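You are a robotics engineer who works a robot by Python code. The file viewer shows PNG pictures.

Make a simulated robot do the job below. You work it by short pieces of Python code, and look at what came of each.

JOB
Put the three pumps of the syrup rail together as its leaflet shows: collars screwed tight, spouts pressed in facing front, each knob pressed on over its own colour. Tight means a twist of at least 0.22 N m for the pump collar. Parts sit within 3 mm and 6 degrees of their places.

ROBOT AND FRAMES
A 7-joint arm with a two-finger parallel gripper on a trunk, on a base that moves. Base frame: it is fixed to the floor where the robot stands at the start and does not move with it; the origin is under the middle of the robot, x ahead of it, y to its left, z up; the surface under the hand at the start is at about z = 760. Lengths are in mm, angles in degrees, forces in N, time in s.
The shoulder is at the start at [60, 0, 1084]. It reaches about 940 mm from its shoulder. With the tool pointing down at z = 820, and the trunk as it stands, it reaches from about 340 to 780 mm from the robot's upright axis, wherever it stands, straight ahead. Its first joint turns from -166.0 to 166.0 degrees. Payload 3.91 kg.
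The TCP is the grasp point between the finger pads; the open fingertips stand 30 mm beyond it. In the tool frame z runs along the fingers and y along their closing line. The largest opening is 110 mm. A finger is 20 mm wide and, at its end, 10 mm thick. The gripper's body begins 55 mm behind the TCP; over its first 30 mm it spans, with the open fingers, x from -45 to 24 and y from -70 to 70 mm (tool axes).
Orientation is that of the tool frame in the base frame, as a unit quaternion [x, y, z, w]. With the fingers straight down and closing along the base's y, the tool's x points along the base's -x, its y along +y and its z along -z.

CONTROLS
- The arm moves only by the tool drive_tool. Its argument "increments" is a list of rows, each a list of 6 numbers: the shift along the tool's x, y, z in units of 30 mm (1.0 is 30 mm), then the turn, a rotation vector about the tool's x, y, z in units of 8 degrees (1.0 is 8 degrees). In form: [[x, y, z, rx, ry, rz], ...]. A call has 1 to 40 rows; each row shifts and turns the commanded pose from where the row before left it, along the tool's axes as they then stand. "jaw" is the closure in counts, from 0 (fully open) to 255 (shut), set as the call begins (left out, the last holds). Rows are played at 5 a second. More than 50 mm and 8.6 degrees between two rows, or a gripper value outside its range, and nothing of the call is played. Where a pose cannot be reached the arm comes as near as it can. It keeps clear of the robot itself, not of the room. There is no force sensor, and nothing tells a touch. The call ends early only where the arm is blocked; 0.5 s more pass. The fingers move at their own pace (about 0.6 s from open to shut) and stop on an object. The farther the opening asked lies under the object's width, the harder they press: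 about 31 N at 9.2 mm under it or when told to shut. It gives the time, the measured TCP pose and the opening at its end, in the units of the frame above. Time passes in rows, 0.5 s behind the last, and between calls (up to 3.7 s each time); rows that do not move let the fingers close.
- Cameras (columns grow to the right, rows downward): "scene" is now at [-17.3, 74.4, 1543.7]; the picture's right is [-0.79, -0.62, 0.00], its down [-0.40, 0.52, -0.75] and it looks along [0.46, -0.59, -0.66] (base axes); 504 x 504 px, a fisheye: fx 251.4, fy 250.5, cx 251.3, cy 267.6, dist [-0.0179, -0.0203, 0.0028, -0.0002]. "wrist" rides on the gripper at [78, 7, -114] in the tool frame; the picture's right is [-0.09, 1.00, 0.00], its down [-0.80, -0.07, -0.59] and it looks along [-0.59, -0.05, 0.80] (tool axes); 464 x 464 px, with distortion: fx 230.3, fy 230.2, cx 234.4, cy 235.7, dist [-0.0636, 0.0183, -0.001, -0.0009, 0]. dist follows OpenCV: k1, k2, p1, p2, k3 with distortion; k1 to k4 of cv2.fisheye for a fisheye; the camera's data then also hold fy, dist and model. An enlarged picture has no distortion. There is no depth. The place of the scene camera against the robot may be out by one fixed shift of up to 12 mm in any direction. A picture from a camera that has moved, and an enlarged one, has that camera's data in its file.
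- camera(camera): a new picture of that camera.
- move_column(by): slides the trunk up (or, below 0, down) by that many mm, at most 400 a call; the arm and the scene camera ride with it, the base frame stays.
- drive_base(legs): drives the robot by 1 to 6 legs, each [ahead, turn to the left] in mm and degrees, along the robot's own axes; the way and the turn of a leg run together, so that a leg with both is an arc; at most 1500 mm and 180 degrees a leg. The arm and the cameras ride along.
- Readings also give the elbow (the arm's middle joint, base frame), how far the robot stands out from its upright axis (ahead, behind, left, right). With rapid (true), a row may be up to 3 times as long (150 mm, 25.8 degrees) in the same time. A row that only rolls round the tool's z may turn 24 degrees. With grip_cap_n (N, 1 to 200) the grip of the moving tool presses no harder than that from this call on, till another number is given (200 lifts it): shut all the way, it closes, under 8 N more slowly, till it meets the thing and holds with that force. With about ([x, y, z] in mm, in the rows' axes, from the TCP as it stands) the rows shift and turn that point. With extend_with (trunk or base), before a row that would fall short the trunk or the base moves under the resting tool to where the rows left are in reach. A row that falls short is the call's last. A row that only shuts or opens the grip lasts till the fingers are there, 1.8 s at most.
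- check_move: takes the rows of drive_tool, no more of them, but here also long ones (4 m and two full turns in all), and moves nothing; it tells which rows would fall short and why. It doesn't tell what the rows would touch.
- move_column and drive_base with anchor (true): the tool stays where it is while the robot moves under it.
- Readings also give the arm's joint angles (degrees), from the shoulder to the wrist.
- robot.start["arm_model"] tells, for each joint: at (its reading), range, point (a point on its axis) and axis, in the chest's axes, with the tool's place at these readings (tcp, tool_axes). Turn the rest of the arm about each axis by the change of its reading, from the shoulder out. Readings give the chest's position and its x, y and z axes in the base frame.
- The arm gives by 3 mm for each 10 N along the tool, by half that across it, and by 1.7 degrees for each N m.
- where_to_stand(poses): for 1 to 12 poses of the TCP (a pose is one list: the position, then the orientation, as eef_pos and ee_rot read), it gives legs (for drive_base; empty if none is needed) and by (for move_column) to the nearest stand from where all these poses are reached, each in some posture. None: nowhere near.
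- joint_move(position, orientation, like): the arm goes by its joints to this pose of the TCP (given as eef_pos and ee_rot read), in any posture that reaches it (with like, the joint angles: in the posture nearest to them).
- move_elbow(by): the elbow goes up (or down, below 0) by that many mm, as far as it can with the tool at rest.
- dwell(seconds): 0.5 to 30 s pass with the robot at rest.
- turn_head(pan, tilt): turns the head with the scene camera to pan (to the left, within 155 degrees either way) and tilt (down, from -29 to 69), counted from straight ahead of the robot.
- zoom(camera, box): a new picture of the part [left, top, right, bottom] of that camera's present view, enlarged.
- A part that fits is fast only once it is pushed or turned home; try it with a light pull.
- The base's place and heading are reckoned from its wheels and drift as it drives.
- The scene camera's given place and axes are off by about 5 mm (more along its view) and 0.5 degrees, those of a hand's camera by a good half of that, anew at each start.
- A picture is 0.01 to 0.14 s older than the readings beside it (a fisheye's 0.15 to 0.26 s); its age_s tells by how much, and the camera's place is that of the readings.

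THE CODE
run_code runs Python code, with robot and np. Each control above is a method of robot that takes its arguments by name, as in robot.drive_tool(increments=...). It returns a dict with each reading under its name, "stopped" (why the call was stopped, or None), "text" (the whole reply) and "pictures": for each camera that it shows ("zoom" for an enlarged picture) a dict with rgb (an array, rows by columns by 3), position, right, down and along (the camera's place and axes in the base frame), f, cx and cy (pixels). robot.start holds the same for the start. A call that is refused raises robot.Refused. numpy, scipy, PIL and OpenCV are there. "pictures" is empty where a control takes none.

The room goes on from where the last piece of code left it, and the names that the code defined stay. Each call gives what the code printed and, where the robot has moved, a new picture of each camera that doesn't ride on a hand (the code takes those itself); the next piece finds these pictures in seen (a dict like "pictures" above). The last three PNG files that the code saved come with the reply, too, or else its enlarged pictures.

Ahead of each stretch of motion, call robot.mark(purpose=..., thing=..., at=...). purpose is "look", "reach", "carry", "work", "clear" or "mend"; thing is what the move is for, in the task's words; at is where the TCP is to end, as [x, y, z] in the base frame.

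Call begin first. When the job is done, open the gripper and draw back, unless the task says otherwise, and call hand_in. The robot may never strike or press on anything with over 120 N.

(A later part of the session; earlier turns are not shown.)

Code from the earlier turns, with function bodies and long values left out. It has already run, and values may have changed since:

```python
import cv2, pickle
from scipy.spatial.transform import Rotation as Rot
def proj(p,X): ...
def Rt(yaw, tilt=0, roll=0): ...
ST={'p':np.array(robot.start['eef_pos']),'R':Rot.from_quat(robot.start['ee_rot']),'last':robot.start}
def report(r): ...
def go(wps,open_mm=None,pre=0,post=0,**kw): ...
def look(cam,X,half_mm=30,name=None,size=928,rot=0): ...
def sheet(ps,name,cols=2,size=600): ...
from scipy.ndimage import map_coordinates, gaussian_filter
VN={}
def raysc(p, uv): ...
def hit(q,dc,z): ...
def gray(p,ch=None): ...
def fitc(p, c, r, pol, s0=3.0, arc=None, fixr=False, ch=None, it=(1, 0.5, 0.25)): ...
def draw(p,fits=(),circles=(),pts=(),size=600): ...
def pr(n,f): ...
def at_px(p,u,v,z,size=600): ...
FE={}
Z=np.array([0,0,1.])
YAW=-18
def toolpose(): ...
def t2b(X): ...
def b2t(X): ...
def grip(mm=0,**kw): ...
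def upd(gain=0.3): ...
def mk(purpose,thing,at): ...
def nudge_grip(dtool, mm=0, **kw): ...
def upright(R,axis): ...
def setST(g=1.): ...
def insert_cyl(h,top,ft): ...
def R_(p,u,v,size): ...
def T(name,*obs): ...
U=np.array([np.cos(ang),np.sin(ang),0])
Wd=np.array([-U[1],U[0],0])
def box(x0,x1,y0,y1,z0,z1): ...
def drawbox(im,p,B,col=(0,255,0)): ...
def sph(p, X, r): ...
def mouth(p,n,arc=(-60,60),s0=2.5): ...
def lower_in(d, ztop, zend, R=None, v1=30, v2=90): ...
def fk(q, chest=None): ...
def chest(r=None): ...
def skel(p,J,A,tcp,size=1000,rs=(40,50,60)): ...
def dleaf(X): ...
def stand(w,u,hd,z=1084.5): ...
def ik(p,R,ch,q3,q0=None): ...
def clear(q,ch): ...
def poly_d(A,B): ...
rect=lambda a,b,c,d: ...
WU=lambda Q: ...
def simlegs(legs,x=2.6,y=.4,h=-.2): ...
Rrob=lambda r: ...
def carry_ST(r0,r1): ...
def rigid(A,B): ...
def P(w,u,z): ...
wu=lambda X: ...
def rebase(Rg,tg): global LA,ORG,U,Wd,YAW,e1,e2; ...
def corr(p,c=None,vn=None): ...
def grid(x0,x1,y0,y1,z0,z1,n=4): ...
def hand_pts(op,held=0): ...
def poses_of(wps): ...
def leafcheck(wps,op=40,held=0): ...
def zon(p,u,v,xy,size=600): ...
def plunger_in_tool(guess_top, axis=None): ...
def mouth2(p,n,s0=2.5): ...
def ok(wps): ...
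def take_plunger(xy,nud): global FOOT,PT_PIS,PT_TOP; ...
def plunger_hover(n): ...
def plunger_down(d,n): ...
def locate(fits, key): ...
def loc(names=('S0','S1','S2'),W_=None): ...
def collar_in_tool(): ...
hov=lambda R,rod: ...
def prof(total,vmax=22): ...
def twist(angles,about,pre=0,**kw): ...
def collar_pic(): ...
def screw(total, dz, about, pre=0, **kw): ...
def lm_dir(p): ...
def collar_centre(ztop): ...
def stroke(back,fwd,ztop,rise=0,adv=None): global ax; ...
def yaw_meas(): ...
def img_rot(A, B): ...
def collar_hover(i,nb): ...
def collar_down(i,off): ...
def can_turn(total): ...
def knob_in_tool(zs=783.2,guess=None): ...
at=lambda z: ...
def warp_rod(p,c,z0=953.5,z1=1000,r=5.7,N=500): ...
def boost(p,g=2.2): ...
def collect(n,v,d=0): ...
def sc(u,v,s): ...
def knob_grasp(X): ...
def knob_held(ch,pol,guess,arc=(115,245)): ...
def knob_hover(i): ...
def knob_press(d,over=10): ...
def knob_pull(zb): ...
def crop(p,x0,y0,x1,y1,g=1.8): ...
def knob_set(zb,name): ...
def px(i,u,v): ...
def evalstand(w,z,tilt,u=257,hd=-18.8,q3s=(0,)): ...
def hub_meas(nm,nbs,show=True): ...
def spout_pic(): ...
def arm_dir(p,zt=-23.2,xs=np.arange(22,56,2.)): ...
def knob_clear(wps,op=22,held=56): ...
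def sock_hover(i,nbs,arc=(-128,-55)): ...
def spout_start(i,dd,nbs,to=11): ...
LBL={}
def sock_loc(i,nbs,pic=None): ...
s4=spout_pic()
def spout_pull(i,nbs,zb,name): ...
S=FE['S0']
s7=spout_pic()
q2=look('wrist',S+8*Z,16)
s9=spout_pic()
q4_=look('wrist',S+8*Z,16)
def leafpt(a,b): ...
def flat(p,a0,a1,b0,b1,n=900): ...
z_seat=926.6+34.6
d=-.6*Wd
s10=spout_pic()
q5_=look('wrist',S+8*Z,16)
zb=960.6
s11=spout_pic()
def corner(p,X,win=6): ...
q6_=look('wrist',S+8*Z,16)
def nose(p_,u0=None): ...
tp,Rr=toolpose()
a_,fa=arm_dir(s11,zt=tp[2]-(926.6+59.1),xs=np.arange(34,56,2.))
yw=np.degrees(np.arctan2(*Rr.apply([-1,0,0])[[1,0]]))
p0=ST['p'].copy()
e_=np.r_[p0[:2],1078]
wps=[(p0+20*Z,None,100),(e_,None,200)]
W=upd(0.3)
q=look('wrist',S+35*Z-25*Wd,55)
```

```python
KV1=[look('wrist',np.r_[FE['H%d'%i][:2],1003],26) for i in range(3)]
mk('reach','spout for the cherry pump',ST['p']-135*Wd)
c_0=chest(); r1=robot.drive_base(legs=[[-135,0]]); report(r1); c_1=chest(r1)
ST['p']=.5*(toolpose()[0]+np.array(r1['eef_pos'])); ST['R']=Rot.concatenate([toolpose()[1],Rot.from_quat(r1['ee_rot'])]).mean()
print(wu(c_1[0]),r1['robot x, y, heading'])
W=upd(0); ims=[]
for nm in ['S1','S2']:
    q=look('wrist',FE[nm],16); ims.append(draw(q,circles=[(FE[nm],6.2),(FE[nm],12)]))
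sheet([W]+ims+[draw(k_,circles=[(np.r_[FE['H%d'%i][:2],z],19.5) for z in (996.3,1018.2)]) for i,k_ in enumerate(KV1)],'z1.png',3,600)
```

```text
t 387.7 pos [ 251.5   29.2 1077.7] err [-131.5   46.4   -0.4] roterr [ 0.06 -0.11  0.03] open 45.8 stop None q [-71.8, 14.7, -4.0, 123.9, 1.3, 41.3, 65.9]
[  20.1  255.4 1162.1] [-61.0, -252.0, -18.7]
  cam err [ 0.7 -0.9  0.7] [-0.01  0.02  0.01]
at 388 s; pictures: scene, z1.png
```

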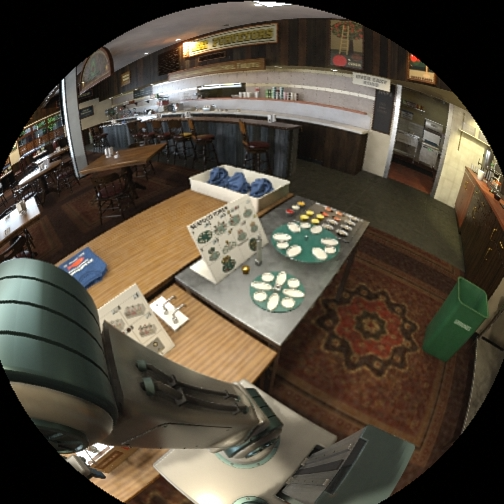

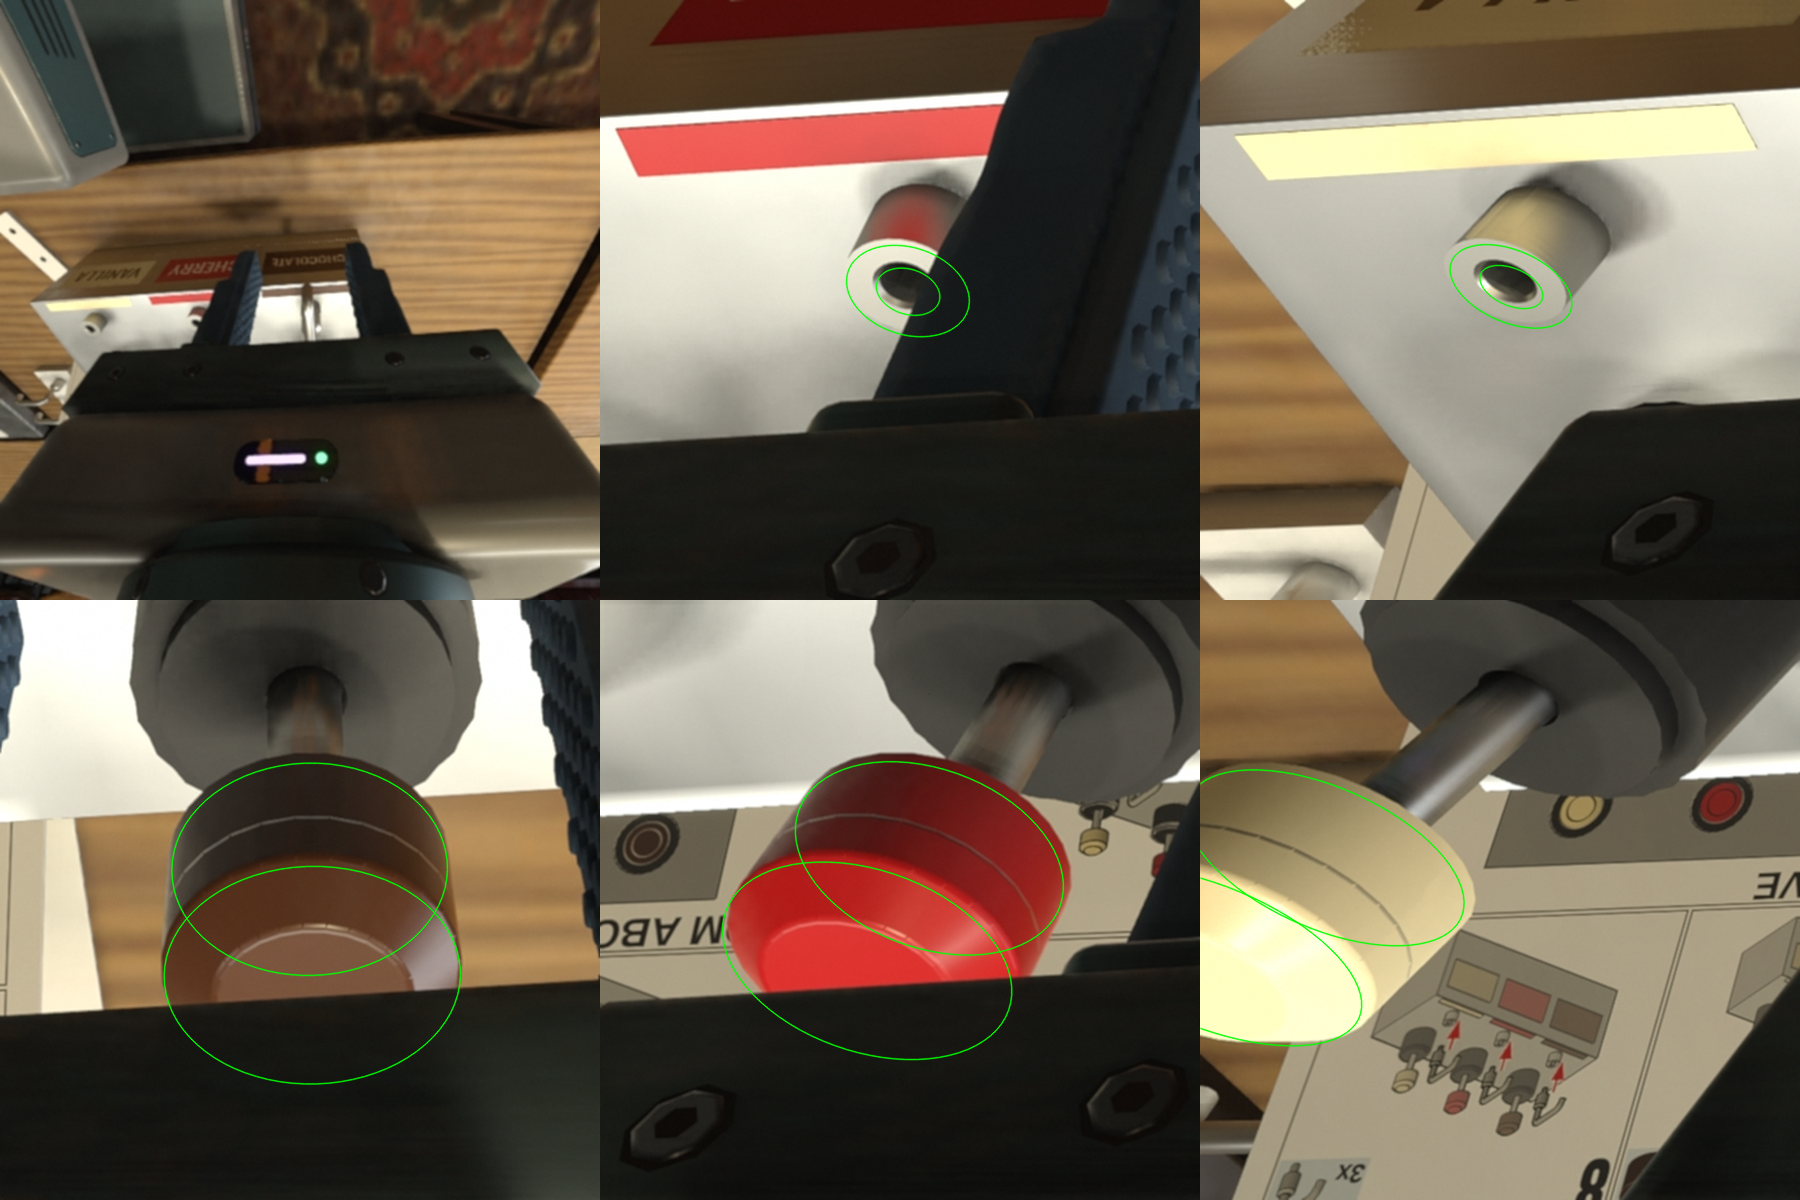

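```python
q=look('wrist',FE['S2'],16); f2=fitc(q,FE['S2']-1.5*Wd,6.2,1,2,arc=(-80,80),fixr=True); pr('S2',f2); d2=f2['c']-FE['S2']
q=look('wrist',FE['S1'],16); f1=fitc(q,FE['S1']-1.5*Wd,6.2,1,2,arc=(0,100),fixr=True); pr('S1',f1); d1=f1['c']-FE['S1']; print(d1,d2)
tg=.5*(d1+d2); assert np.linalg.norm(tg)<4; rebase(Rot.identity(),tg)
for k_ in LBL: LBL[k_]=LBL[k_]+tg
YP=YAW+90-1.4; Rp=Rt(YP); g=np.r_[FE['P2'][:2],814.8]; p0=ST['p'].copy()
wps=[(P(440,40,1085),Rt(YAW+18),235,80),(P(600,330,1092),Rt(YAW+62),235,80),(P(690,470,1060),Rt(YP-4),235,40),(np.r_[g[:2],950],Rp,235,30),(g+45*Z,Rp,200,10),(g,Rp,100)]
leafcheck(wps,44); ok(wps); knob_clear(wps,44,0); ch=chest()
for p,R in poses_of(wps)[::3]:
    out=[]
    for q3 in [-20,0]:
        q,e=ik(p,R,ch,q3); out.append(np.round(clear(q,ch)).tolist())
    print(wu(p),np.round(q),out)
```

```text
S2 [ 298.3  -274.59  926.57] r 6.20 rms 0.03 n 32
S1 [ 340.61 -146.1   926.57] r 6.20 rms 0.02 n 20
[-1.5  0.2  0. ] [-1.7  0.   0. ]
hand to leaflet 28 at [ 654.1  414.1 1072.8] rows 25
25 every row is in reach
hand to knobs 30.2
[ 237.3 -105.  1078.5] [-67.  15.   0. 124.  -0.  41.  66.] [[507.0, 498.0, 447.0, 561.0, 715.0], [507.0, 498.0, 447.0, 561.0, 696.0]]
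[ 265.6  -84.8 1079.4] [-62.  14.   0. 125.  -0.  41.  58.] [[480.0, 471.0, 420.0, 534.0, 708.0], [480.0, 471.0, 420.0, 534.0, 690.0]]
[ 320.2  -45.7 1081.2] [-52.  13.   0. 125.  -0.  41.  44.] [[431.0, 422.0, 370.0, 484.0, 693.0], [431.0, 422.0, 370.0, 484.0, 678.0]]
[ 376.5   -5.4 1083. ] [-42.  14.   0. 123.   0.  42.  29.] [[385.0, 376.0, 320.0, 433.0, 675.0], [385.0, 376.0, 320.0, 433.0, 662.0]]
[ 427.8   40.9 1084.7] [-32.  16.   0. 121.   0.  43.  13.] [[346.0, 337.0, 276.0, 386.0, 655.0], [346.0, 337.0, 276.0, 386.0, 644.0]]
[ 470.1   95.4 1086.3] [-23.  17.   0. 118.   0.  45.  -4.] [[317.0, 308.0, 239.0, 344.0, 636.0], [317.0, 308.0, 239.0, 344.0, 628.0]]
[ 503.9  155.9 1087.8] [-14.  19.   0. 116.   0.  46. -22.] [[295.0, 286.0, 210.0, 308.0, 618.0], [295.0, 286.0, 210.0, 308.0, 613.0]]
[ 537.4  216.5 1089.3] [ -6.  21.   0. 111.   0.  48. -40.] [[276.0, 267.0, 184.0, 274.0, 594.0], [276.0, 267.0, 184.0, 274.0, 593.0]]
[ 571.   277.  1090.1] [  2.  25.   0. 104.   0.  50. -56.] [[259.0, 250.0, 161.0, 241.0, 564.0], [259.0, 250.0, 161.0, 241.0, 568.0]]
[ 605.7  336.9 1087. ] [  8.  31.   0.  96.   0.  53. -72.] [[242.0, 233.0, 136.0, 209.0, 526.0], [242.0, 233.0, 136.0, 209.0, 534.0]]
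[ 641.9  395.  1076.9] [ 13.  38.   0.  85.   0.  57. -86.] [[221.0, 212.0, 110.0, 191.0, 479.0], [221.0, 212.0, 110.0, 191.0, 490.0]]
[ 678.5  451.6 1061.7] [  18.   46.    0.   72.   -0.   62. -100.] [[207.0, 198.0, 96.0, 196.0, 423.0], [207.0, 198.0, 96.0, 196.0, 437.0]]
[ 698.4  471.  1002.3] [  19.   55.    0.   66.   -0.   60. -106.] [[155.0, 146.0, 56.0, 171.0, 370.0], [155.0, 146.0, 56.0, 171.0, 385.0]]
[705.7 472.  937.2] [  18.   61.    0.   63.   -0.   55. -108.] [[97.0, 88.0, 29.0, 150.0, 327.0], [97.0, 88.0, 29.0, 150.0, 343.0]]
[706.1 472.  881.6] [  18.   67.    0.   62.   -0.   51. -108.] [[56.0, 47.0, 29.0, 147.0, 294.0], [56.0, 47.0, 29.0, 147.0, 310.0]]
[706.1 472.  845.1] [  18.   71.    0.   60.   -0.   49. -108.] [[36.0, 29.0, 29.0, 147.0, 272.0], [38.0, 29.0, 29.0, 147.0, 288.0]]
[706.1 472.  820.1] [  18.   74.    0.   58.   -0.   48. -108.] [[27.0, 25.0, 29.0, 147.0, 258.0], [32.0, 25.0, 29.0, 147.0, 273.0]]
at 388 s; pictures: scene, 900_zoom.png, 901_zoom.png
```

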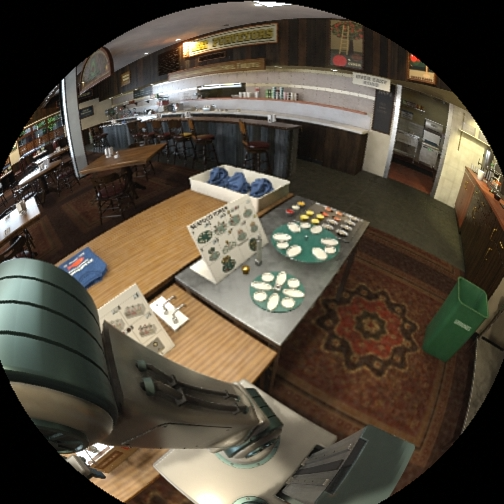

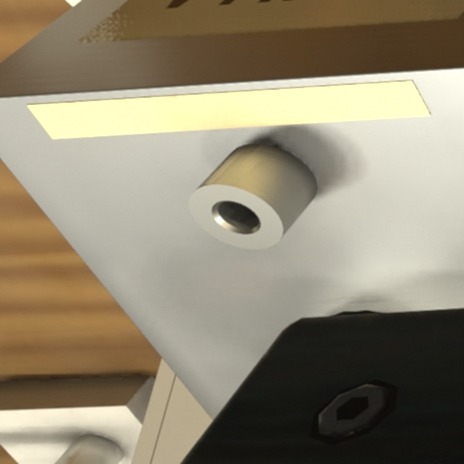

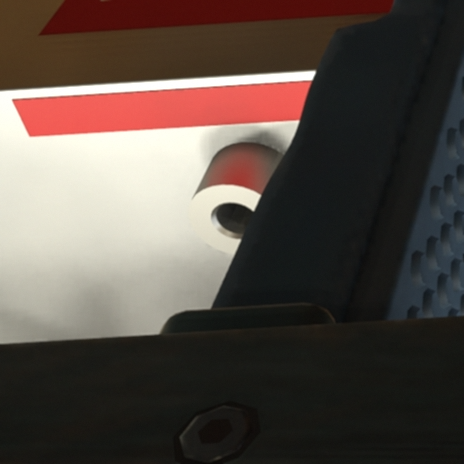

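```python
Rp=Rt(YP,5); g=np.r_[FE['P2'][:2],793.7]-Rp.apply([0,0,21.5])
wps=[(P(440,40,1085),Rt(YAW+18),235,80),(P(590,335,1092),Rt(YAW+62,3),235,80),(P(680,478,1055),Rt(YP-4,5),235,40),(np.r_[g[:2]+3*U[:2],950],Rp,235,30),(g+45*Z,Rp,200,10),(g,Rp,100)]
assert leafcheck(wps,46)>28; ok(wps)
mk('reach','spout for the cherry pump',g)
r=go(wps); W=upd(0.3); print(np.round(clear(np.array(r['joint angles']),chest())))
HO=np.zeros(3)
q=look('wrist',FE['P1']-5*Z,20); f1=fitc(q,FE['P1'],10.7,0,2.5,arc=(-100,60),fixr=True); pr('P1',f1); HO=f1['c']-FE['P1']; print(HO)
h=FE['P2']; p=look('wrist',h-8*Z,22)
sheet([W,draw(q,[f1]),draw(p,circles=[(h+HO,10.7),(h+HO-21.5*Z,10.7)])],'z1.png',3,620); print(b2t(np.r_[(h+HO)[:2],793.7]))
```

```text
hand to leaflet 33 at [ 643.4  419.8 1070. ] rows 25
25 every row is in reach
t 393.2 pos [ 519.1 -674.9  815.6] err [-1.1 -2.1  0.5] roterr [ 0.05 -0.28 -0.3 ] open 45.8 stop None q [20.4, 75.1, 0.2, 56.1, 6.1, 50.4, -113.3]
  cam err [-1.6 -2.   0.7] [-0.05 -0.22 -0.32]
[ 52.  47.  50. 163. 270.]
P1 [ 452.72 -648.69  802.4 ] r 10.70 rms 0.03 n 31
[-2.4 -0.9  0. ]
[-0.7  1.2 22.2]
at 393 s; pictures: scene, z1.png
```

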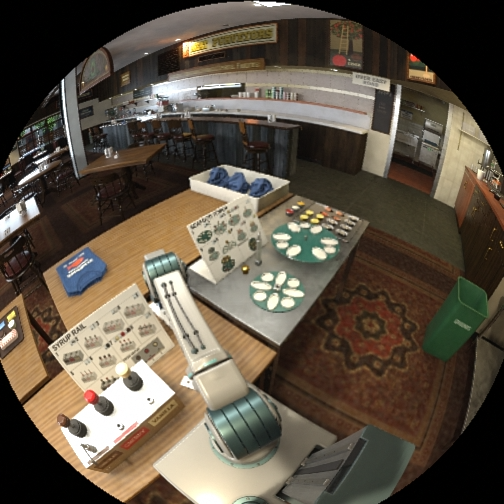

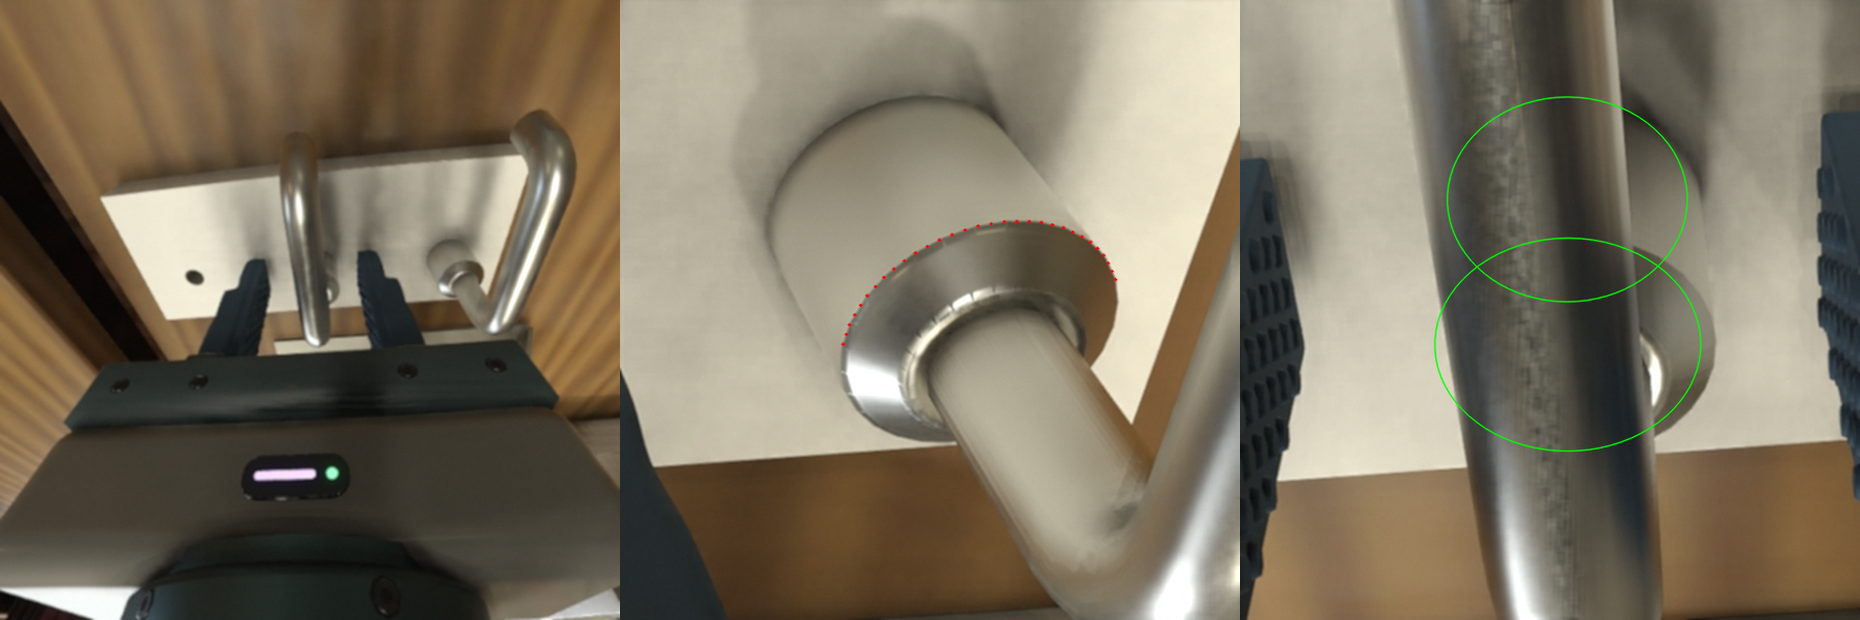

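```python
f=fitc(p,h+HO-1.1*Wd,10.7,0,1.0,arc=(-140,-45),fixr=True); pr('P2',f); print(wu(f['c'])-wu(h),wu(FE['P1']+HO)-wu(FE['P1']))
X3=np.r_[FE['P3'][:2],780.9]; q3=look('wrist',X3,14); f3=fitc(q3,X3+HO,5,1,3); pr('hole',f3); print(wu(f3['c'])-wu(X3))
kt=b2t(np.r_[f['c'][:2],793.7]); print(kt)
sheet([draw(p,[f]),draw(q3,[f3])],'z1.png',2,700)
```

```text
P2 [ 517.39 -671.24  802.4 ] r 10.70 rms 0.05 n 19
[-3.2  1.3  0. ] [-1.9  1.6  0. ]
hole [ 582.03 -693.4   780.9 ] r 5.14 rms 0.04 n 72
[-4.4  0.4  0. ]
[-1.   2.4 22.2]
at 393 s; pictures: z1.png
```

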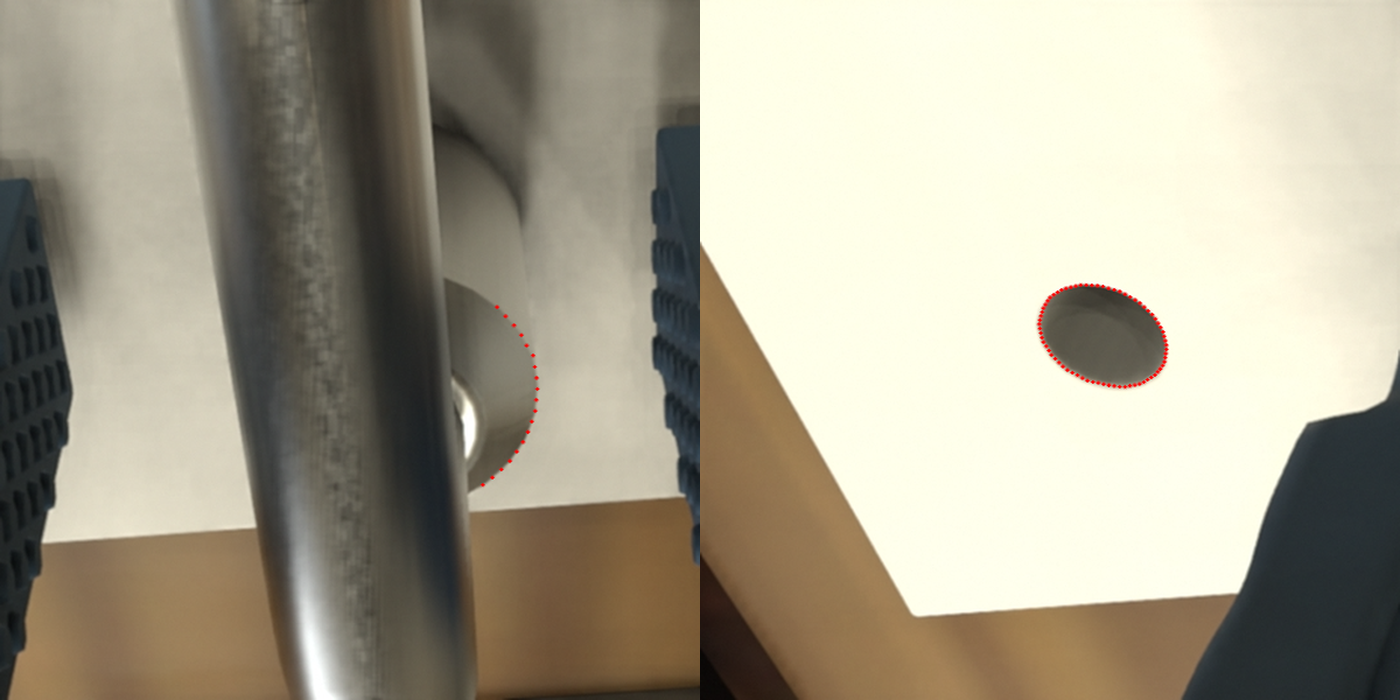

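```python
d=[-1.6,2.4,1.3]; mk('reach','spout for the cherry pump',ST['p']+ST['R'].apply(d))
r=nudge_grip(d,0); W=upd(0)
q=look('wrist',FE['P1']-5*Z,20); f1=fitc(q,FE['P1']+HO,10.7,0,2.5,arc=(-100,60),fixr=True); pr('P1',f1); o1=f1['c']-FE['P1']
q3=look('wrist',X3,14); f3=fitc(q3,X3+o1-1.5*Wd,5,1,3); pr('hole',f3); o3=f3['c']-X3
print('P1',wu(FE['P1']+o1)-wu(FE['P1']),'hole',wu(X3+o3)-wu(X3))
p=look('wrist',h-8*Z,22); f=fitc(p,h+o1+.5*((o3-o1)@Wd)*Wd,10.7,0,1.0,arc=(-140,-45),fixr=True); pr('P2',f); print(wu(f['c'])-wu(h),b2t(f['c']))
s0=spout_pic(); tp,Rg_=toolpose()
N=464; print('nose',wu(nose_z(s0)) if 'nose_z' in globals() else '')
sheet([draw(p,[f]),s0],'z1.png',2,800)
```

```text
t 393.8 pos [ 518.1 -671.9  816.4] err [ 0.  -0.9  2.3] roterr [-0.14 -0.35  0.11] open 20.7 stop None q [20.2, 74.7, 0.2, 57.0, 6.0, 49.7, -113.5]
  cam err [ 0.7 -1.6  2.1] [-0.21 -0.27  0.17]
P1 [ 455.19 -647.58  802.4 ] r 10.70 rms 0.04 n 32
hole [ 585.26 -691.87  780.9 ] r 5.18 rms 0.03 n 72
P1 [ 0.1 -0.2  0. ] hole [-1.8 -2.1  0. ]
P2 [ 520.29 -669.31  802.4 ] r 10.70 rms 0.09 n 12
[-1.  -1.5  0. ] [-2.5 -0.2 14.1]
nose
at 394 s; pictures: scene, z1.png
```

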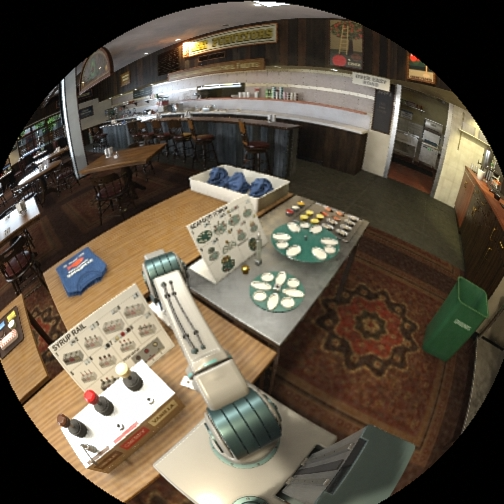

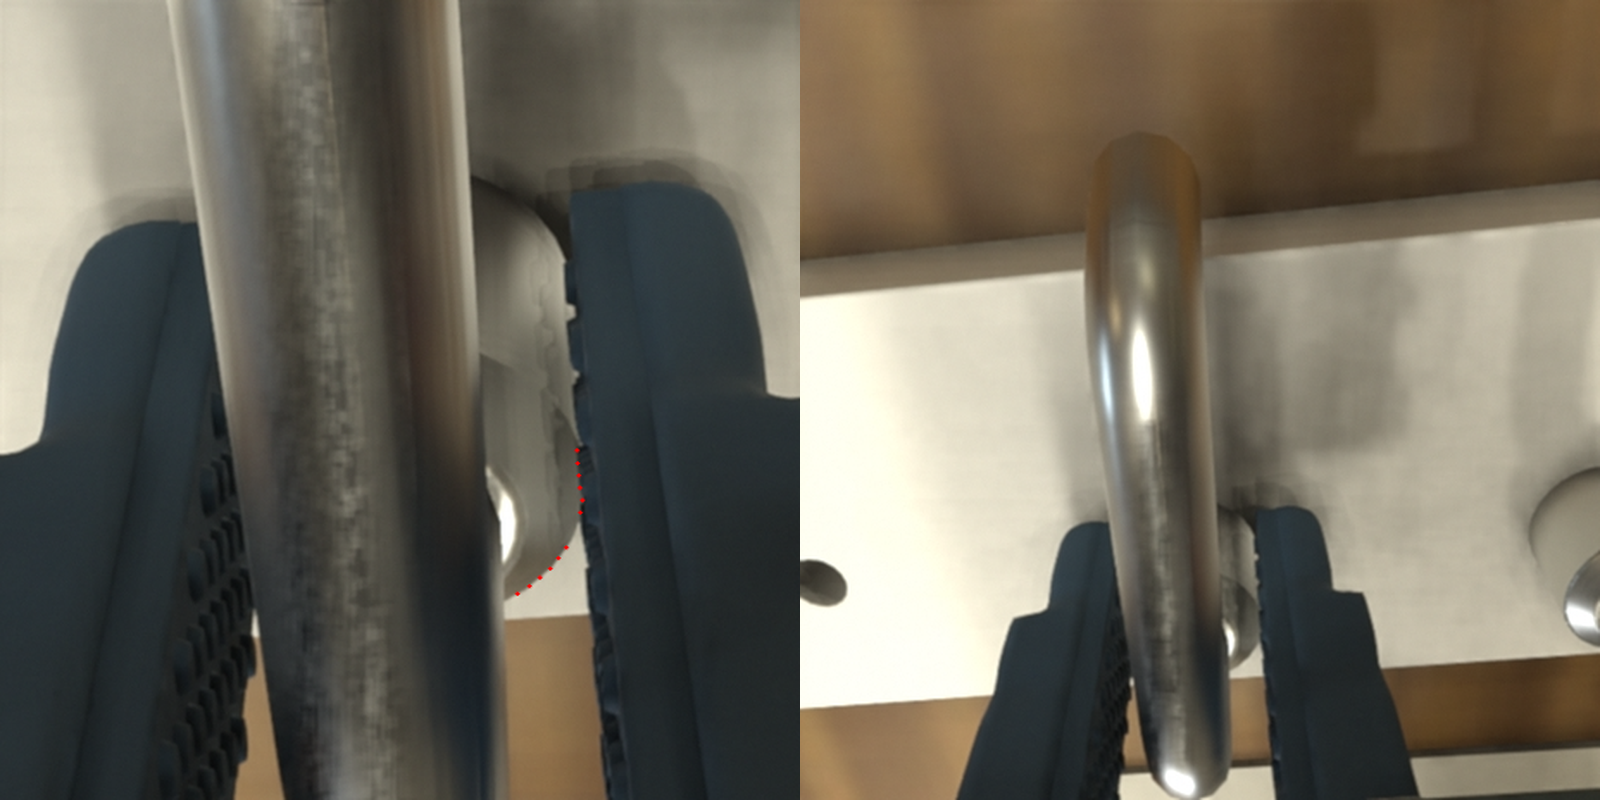

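```python
al=np.radians(3.3); AX=np.array([np.sin(al),0,np.cos(al)]); HT=np.array([-2.9,0,14.8])+21.5*AX; print(HT)
# direction of the arm, from its silhouette at the nose bend
def arm_dir2(p_,v_frac,z):
    N=p_['rgb'].shape[0]; v=int(v_frac*N); row=gaussian_filter(p_['rgb'][v-2:v+3].astype(float).mean(0),(.8,0)); d_=np.linalg.norm(np.gradient(row,axis=0),axis=1)
    return row,d_
print('nose bend in tool',b2t(at_px(s0,(1087+1203)/2-800,250,840,800)))
a_=np.degrees(np.arctan2(*(b2t(at_px(s0,(1087+1203)/2-800,250,840,800))-HT)[[1,0]])); print(a_)
Rq=Rt(YAW+a_,3.3); tgt=FE['S1']+25*Z-Rq.apply(HT); print(wu(tgt))
p0=ST['p'].copy()
wps=[(p0+26*Z,None,70),(p0+125*Z,None,220,40),(P(600,478,1040),Rt(YP-12,5),235,60),(P(520,280,1098),Rt(YAW+40,4),235,80),(P(400,40,1100),Rq,235,28),(np.r_[tgt[:2],1050],Rq,200,15),(tgt,Rq,120)]
leafcheck(wps,22,56); ok(wps); knob_clear(wps)
for p,R in poses_of(wps)[::3]:
    q,e=ik(p,R,ch,0); print(wu(p),np.round(q),np.round(clear(q,ch)))
```

```text
[-1.7  0.  36.3]
nose bend in tool [ 61.6   1.8 -29.2]
1.6713136957401797
[367.2  29.9 987.7]
hand to leaflet 38 at [703.5 472.9 861. ] rows 23
23 every row is in reach
hand to knobs 17.7
Traceback (most recent call last):
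  File "code196", line 13, in <module>
    q,e=ik(p,R,ch,0); print(wu(p),np.round(q),np.round(clear(q,ch)))
        ~~^^^^^^^^^^
  File "code57", line 17, in ik
    s=least_squares(f,np.clip(np.array(q0,float)[idx],RG[idx,0]+.1,RG[idx,1]-.1),bounds=(RG[idx,0],RG[idx,1]),max_nfev=40); q=np.array(q0,float); q[idx]=s.x; q[2]=q3
  File "code57", line 16, in f
    q=np.array(q0,float); q[idx]=x; q[2]=q3; J,A,t,M=fk(q,ch); return np.r_[t-p,200*Rot.from_matrix(M@Rm.T).as_rotvec()]
                                                     ~~^^^^^^
  File "code56", line 6, in fk
    J.append(R@PT[i]+t); A.append(R@AX[i])
                                  ~^~~~~~
ValueError: matmul: Input operand 1 does not have enough dimensions (has 0, gufunc core with signature (n?,k),(k,m?)->(n?,m?) requires 1)
at 394 s; pictures: scene
```

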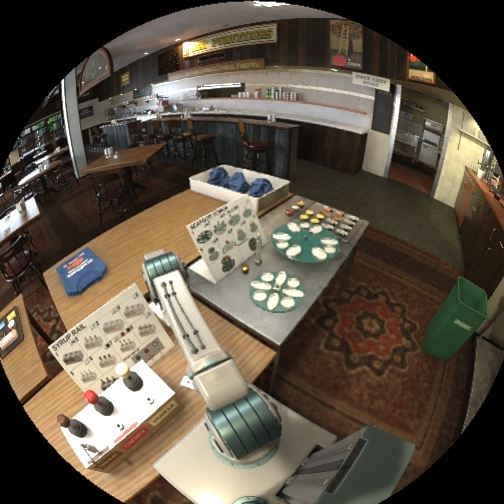

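```python
HAX=np.array([np.sin(al),0,np.cos(al)])
AX=np.array(robot.start['arm_model']['axis'],float); AX/=np.linalg.norm(AX,axis=1,keepdims=True)
print(fk(np.array(ST['last']['joint angles']),chest())[2],ST['last']['eef_pos'])
qs=[ik(p,R,ch,0)[0] for p,R in poses_of(wps)[::3]]; q2m=min(q[1] for q in qs); print(q2m,max(q[3] for q in qs),min(clear(q,ch).min() for q in qs)); assert q2m>8
mk('carry','spout for the cherry pump',tgt)
r=go(wps); W=upd(0.3); s1=spout_pic()
def sock_hover(i,nbs,arc=(-128,-55)):
    nm='S%d'%i; fits=[]
    for n in nbs:
        q=look('wrist',FE[n],14); f=fitc(q,FE[n],6.2,1,3,fixr=True); pr(n,f); fits.append((f,FE[n]))
    q=look('wrist',FE[nm],14); return q,fits
q,fits=sock_hover(1,['S2'])
sheet([W,s0,s1,draw(q,circles=[(FE['S1'],12),(FE['S1'],6.2),(t2b(HT),10.7)])],'z1.png',2,700)
```

```text
[ 517.7 -671.6  816.5] [518.1, -671.9, 816.4]
9.497937508401314 134.0039919486034 39.81740790384424
t 398.9 pos [ 337.  -144.6  988.2] err [0.1 0.5 0.5] roterr [-0.01 -0.17  0.07] open 20.7 stop None q [-45.0, 22.5, -5.3, 134.2, -0.2, 20.7, 37.9]
  cam err [-0.5 -0.6  0.7] [-0.08 -0.09  0.03]
S2 [ 296.88 -273.75  926.57] r 6.20 rms 0.02 n 72
at 399 s; pictures: scene, z1.png
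```

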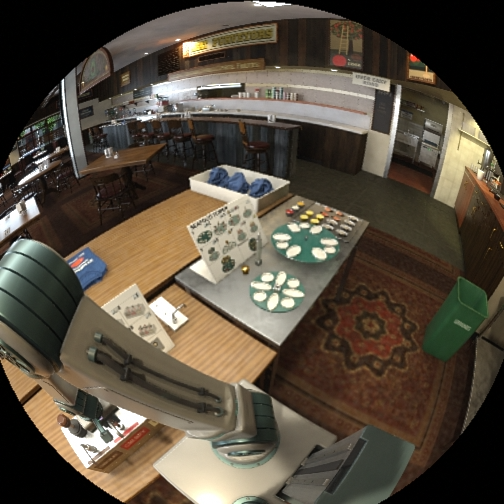

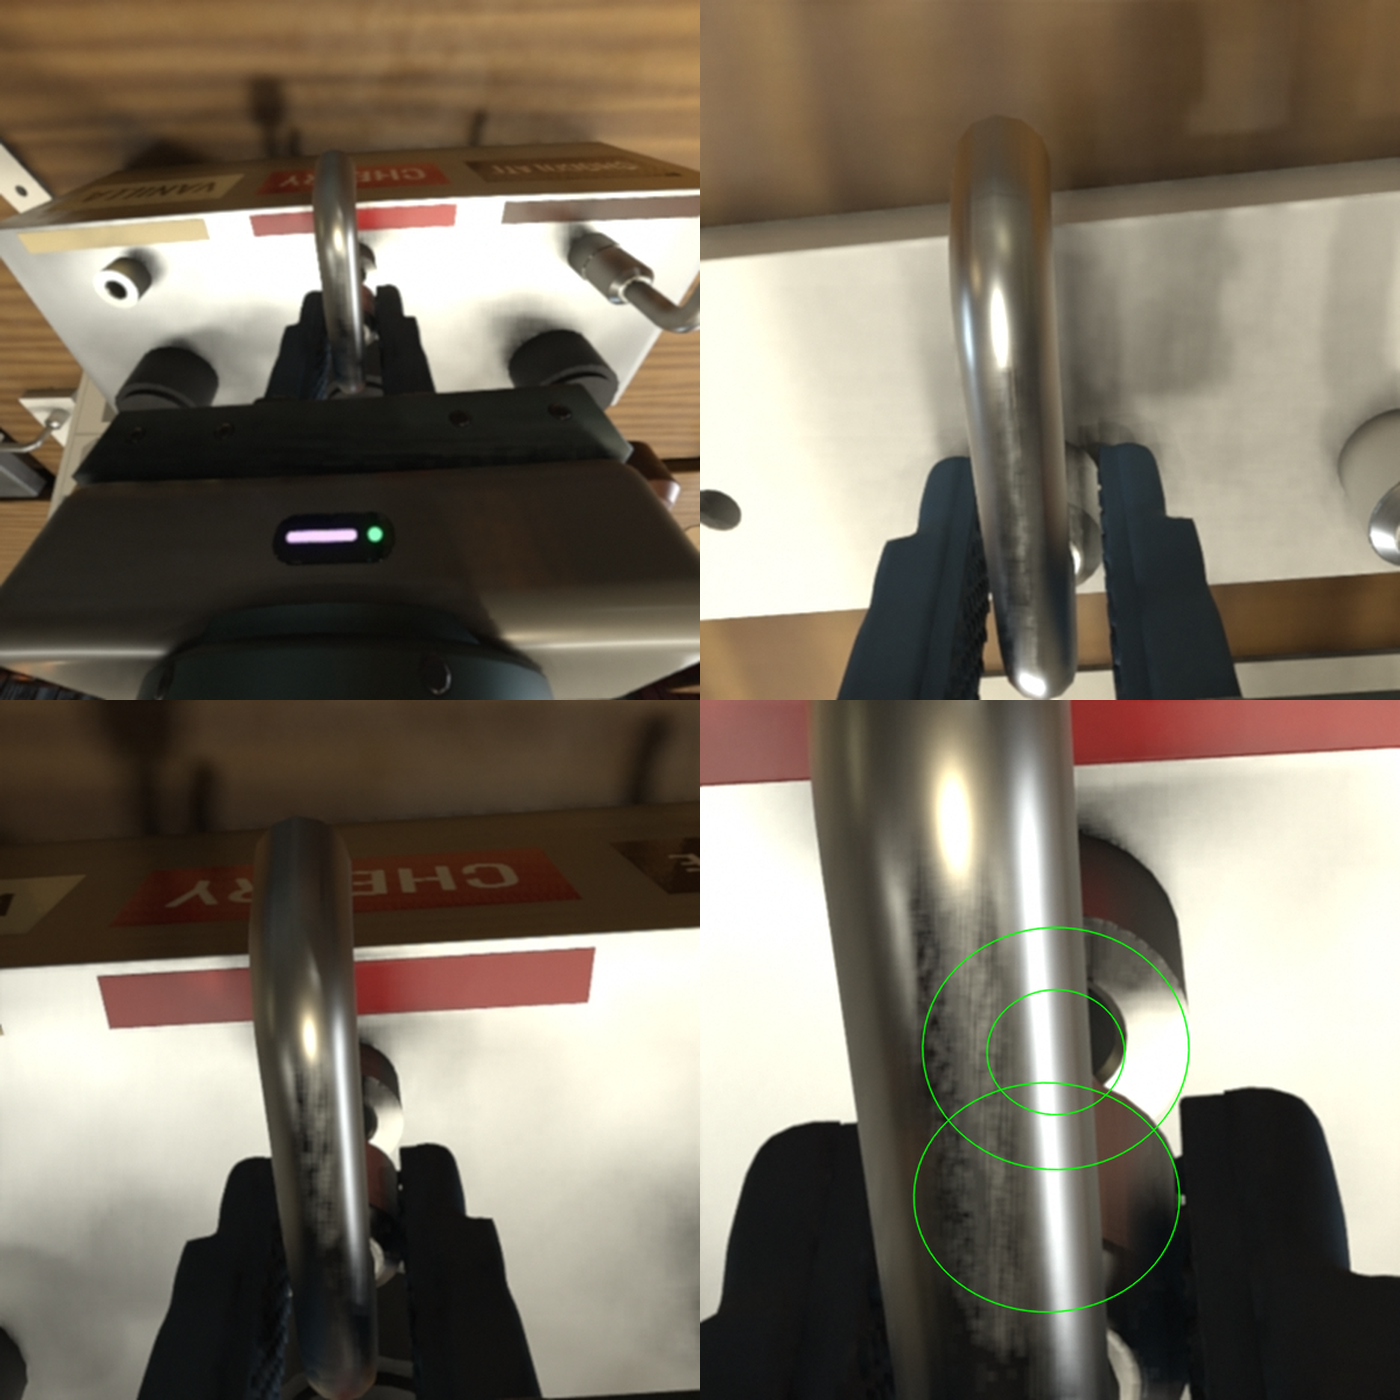

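```python
LBL0={k_:v-FE['S0'] for k_,v in LBL.items()}
def set_lbl(i):
    for k_ in LBL0: LBL[k_]=FE['S%d'%i]+LBL0[k_]
set_lbl(1); HT=HT+[.35,0,0]
im=sock_loc(1,['S2'],s1)
f=fitc(q,FE['S1'],6.2,1,1.0,arc=(-125,-45),fixr=True); pr('S1',f); o=f['c']-FE['S1']; print('mouth off',wu(f['c'])-wu(FE['S1']))
ft=t2b(HT); tip=t2b(HT+17*HAX); dd=tip-FE['S1']-.5*o; print('tip',wu(tip)-wu(FE['S1']))
S0=FE['S0']; qs=look('wrist',S0+12*Z,30)
sheet([im,draw(q,[f],circles=[(FE['S1'],12),(ft,10.7)]),draw(boost(qs,1.3),circles=[(S0,12),(S0+21.5*Z,10.7)]),qs],'z1.png',2,750)
```

```text
loc [-0.17, 1.02, 1.04, -0.03, 0.01, -0.03] res mm [0.08, 0.05, 0.07]
hub foot - socket [ 0.9  1.  25.6] force 1.5
S1 [ 340.57 -146.22  926.57] r 6.20 rms 0.01 n 16
mouth off [0. 0. 0.]
tip [0.9 1.  8.6]
at 399 s; pictures: z1.png
```

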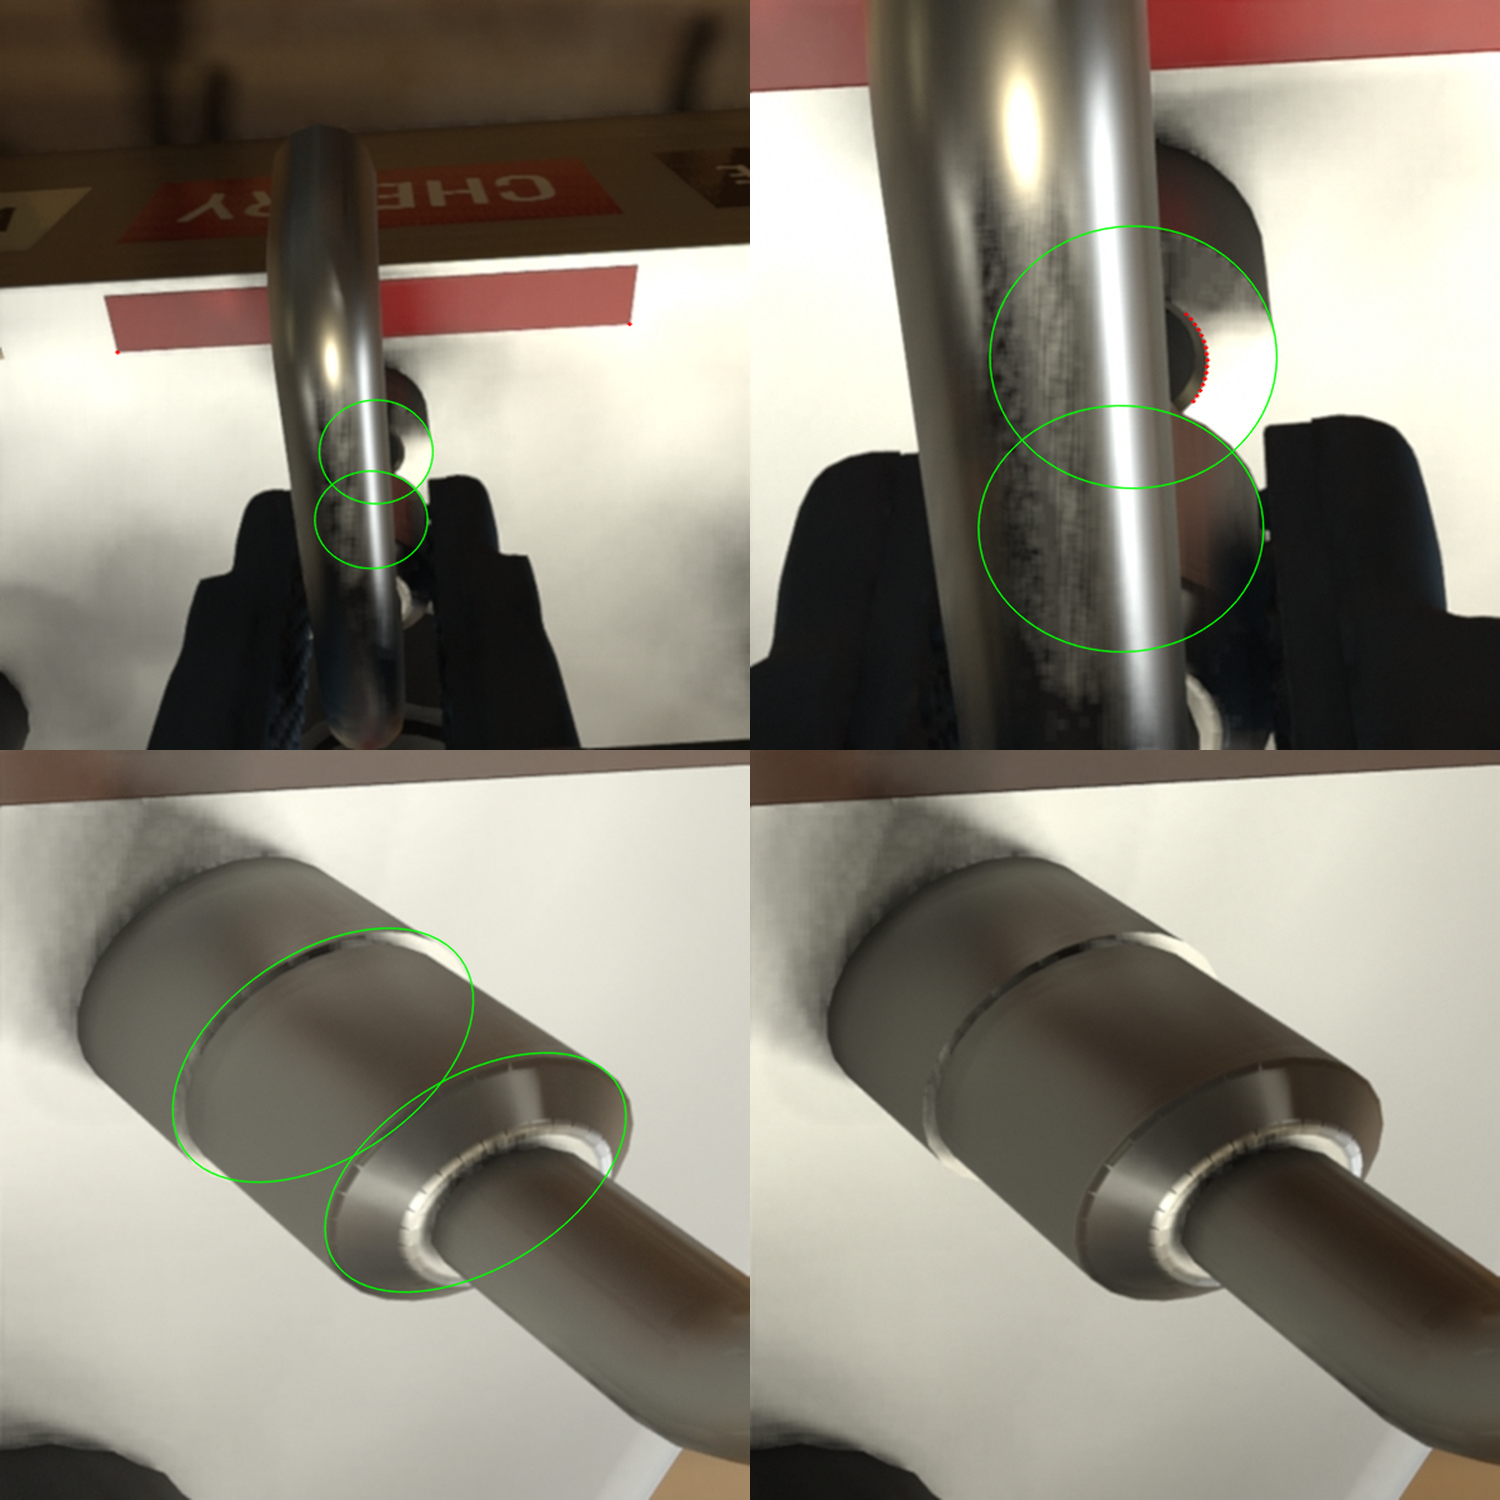

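```python
def spout_feed(i,dd,nbs,to=7):
    tp=toolpose()[0]; h=t2b(HT)[2]-FE['S%d'%i][2]; ST['p'][2]=tp[2]; p0=ST['p'].copy(); d=-np.r_[dd[:2],0]
    r=go([(p0+d-(h-21)*Z,None,30),(p0+d-(h-to)*Z,None,22)]); W=upd(0); s=spout_pic(); return s,sock_loc(i,nbs,s)
mk('carry','spout for the cherry pump',FE['S1']-ST['R'].apply(HT))
s2,im=spout_feed(1,.8*dd,['S2']); sheet([s1,im],'z1.png',2,700)
```

```text
t 400.2 pos [ 336.8 -144.3  970.2] err [ 0.4 -0.2  0.5] roterr [-0.11 -0.12  0.05] open 20.7 stop None q [-44.9, 25.4, -5.0, 134.4, 0.1, 17.6, 37.9]
  cam err [ 0.9  0.4 -0.8] [-0.08 -0.03  0.07]
loc [-1.37, 0.84, -0.54, -0.01, -0.03, 0.01] res mm [0.04, 0.05, 0.08]
hub foot - socket [-0.1  0.1  7.2] force 0.6
at 400 s; pictures: scene, z1.png
```

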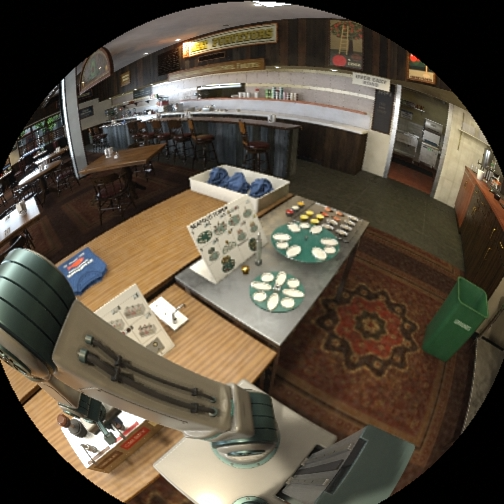

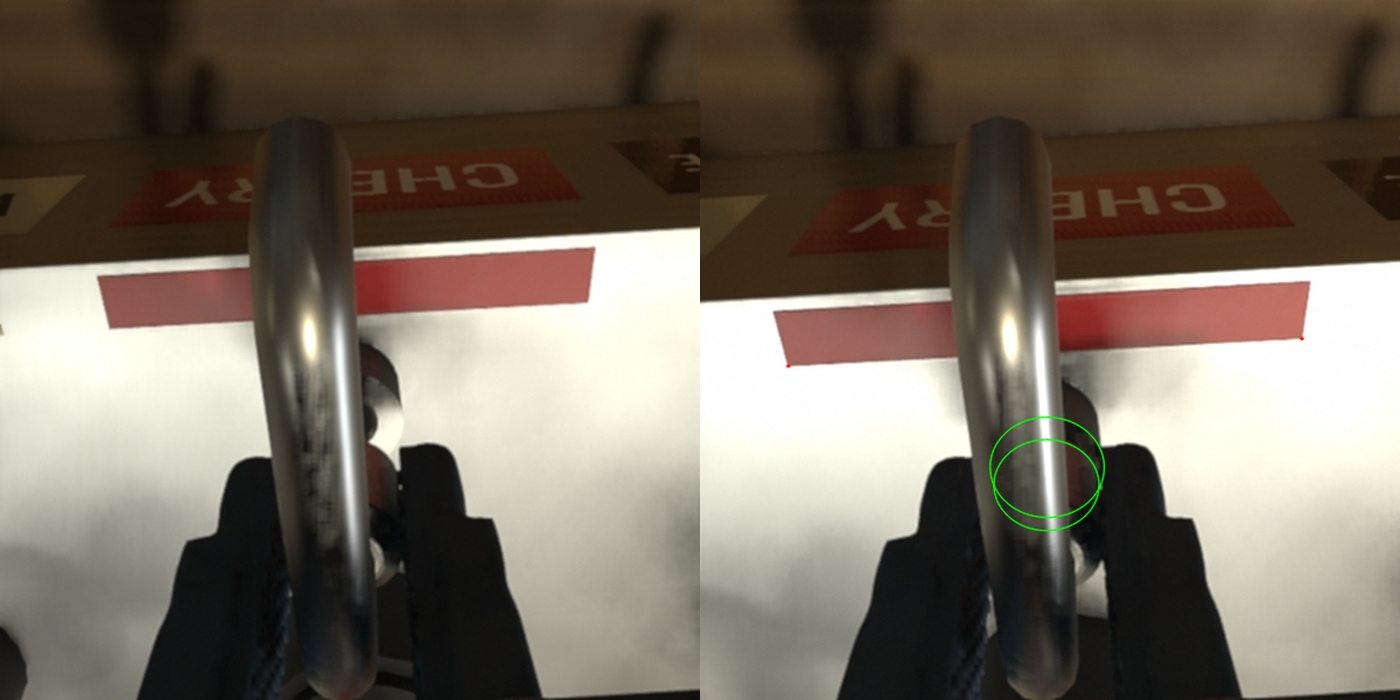

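```python
mk('work','spout for the cherry pump',ST['p']-7*Z)
r=go([(ST['p']-17*Z,None,24)]); W=upd(0); s4=spout_pic(); im=sock_loc(1,['S2'],s4); zb=toolpose()[0][2]
S=FE['S1']
def nose(p_,S,u0=265):
    N=p_['rgb'].shape[0]; k_=N/620; rgbc=gaussian_filter(p_['rgb'][:,int((u0-5)*k_):int((u0+5)*k_)].astype(float).mean(1),(.7,0)); d_=np.linalg.norm(np.gradient(rgbc,axis=0),axis=1)
    v=proj(corr(p_),S-72.5*Wd+38.1*Z)[1]; lo,hi=max(int(v-26*k_*1.5),0),int(v+12*k_); a=np.argmax(d_[lo:hi])+lo; return at_px(p_,u0*k_,a,S[2]+38.1,N)
print('nose',wu(nose(s4,S))-wu(S))
q=look('wrist',S+8*Z,16); sheet([draw(s4,pts=[nose(s4,S)],size=800),draw(boost(q,1.6),circles=[(S,12),(S,10.7),(S+21.5*Z,10.7)],size=800)],'z1.png',2,800)
```

```text
t 401.4 pos [ 335.7 -143.6  962.2] err [-0.7  0.5  9.5] roterr [ 0.18 -0.51  0.18] open 20.8 stop None q [-44.9, 26.7, -4.9, 134.6, 0.2, 15.7, 37.9]
  cam err [-0.1 -0.6 10.1] [ 0.02 -0.58  0.13]
loc [-0.14, -0.07, 0.72, -0.01, -0.02, -0.0] res mm [0.09, 0.08, 0.15]
hub foot - socket [-0.3 -0.1 -0.4] force 31.7
nose [-72.1   1.1  38.1]
at 401 s; pictures: scene, z1.png
```

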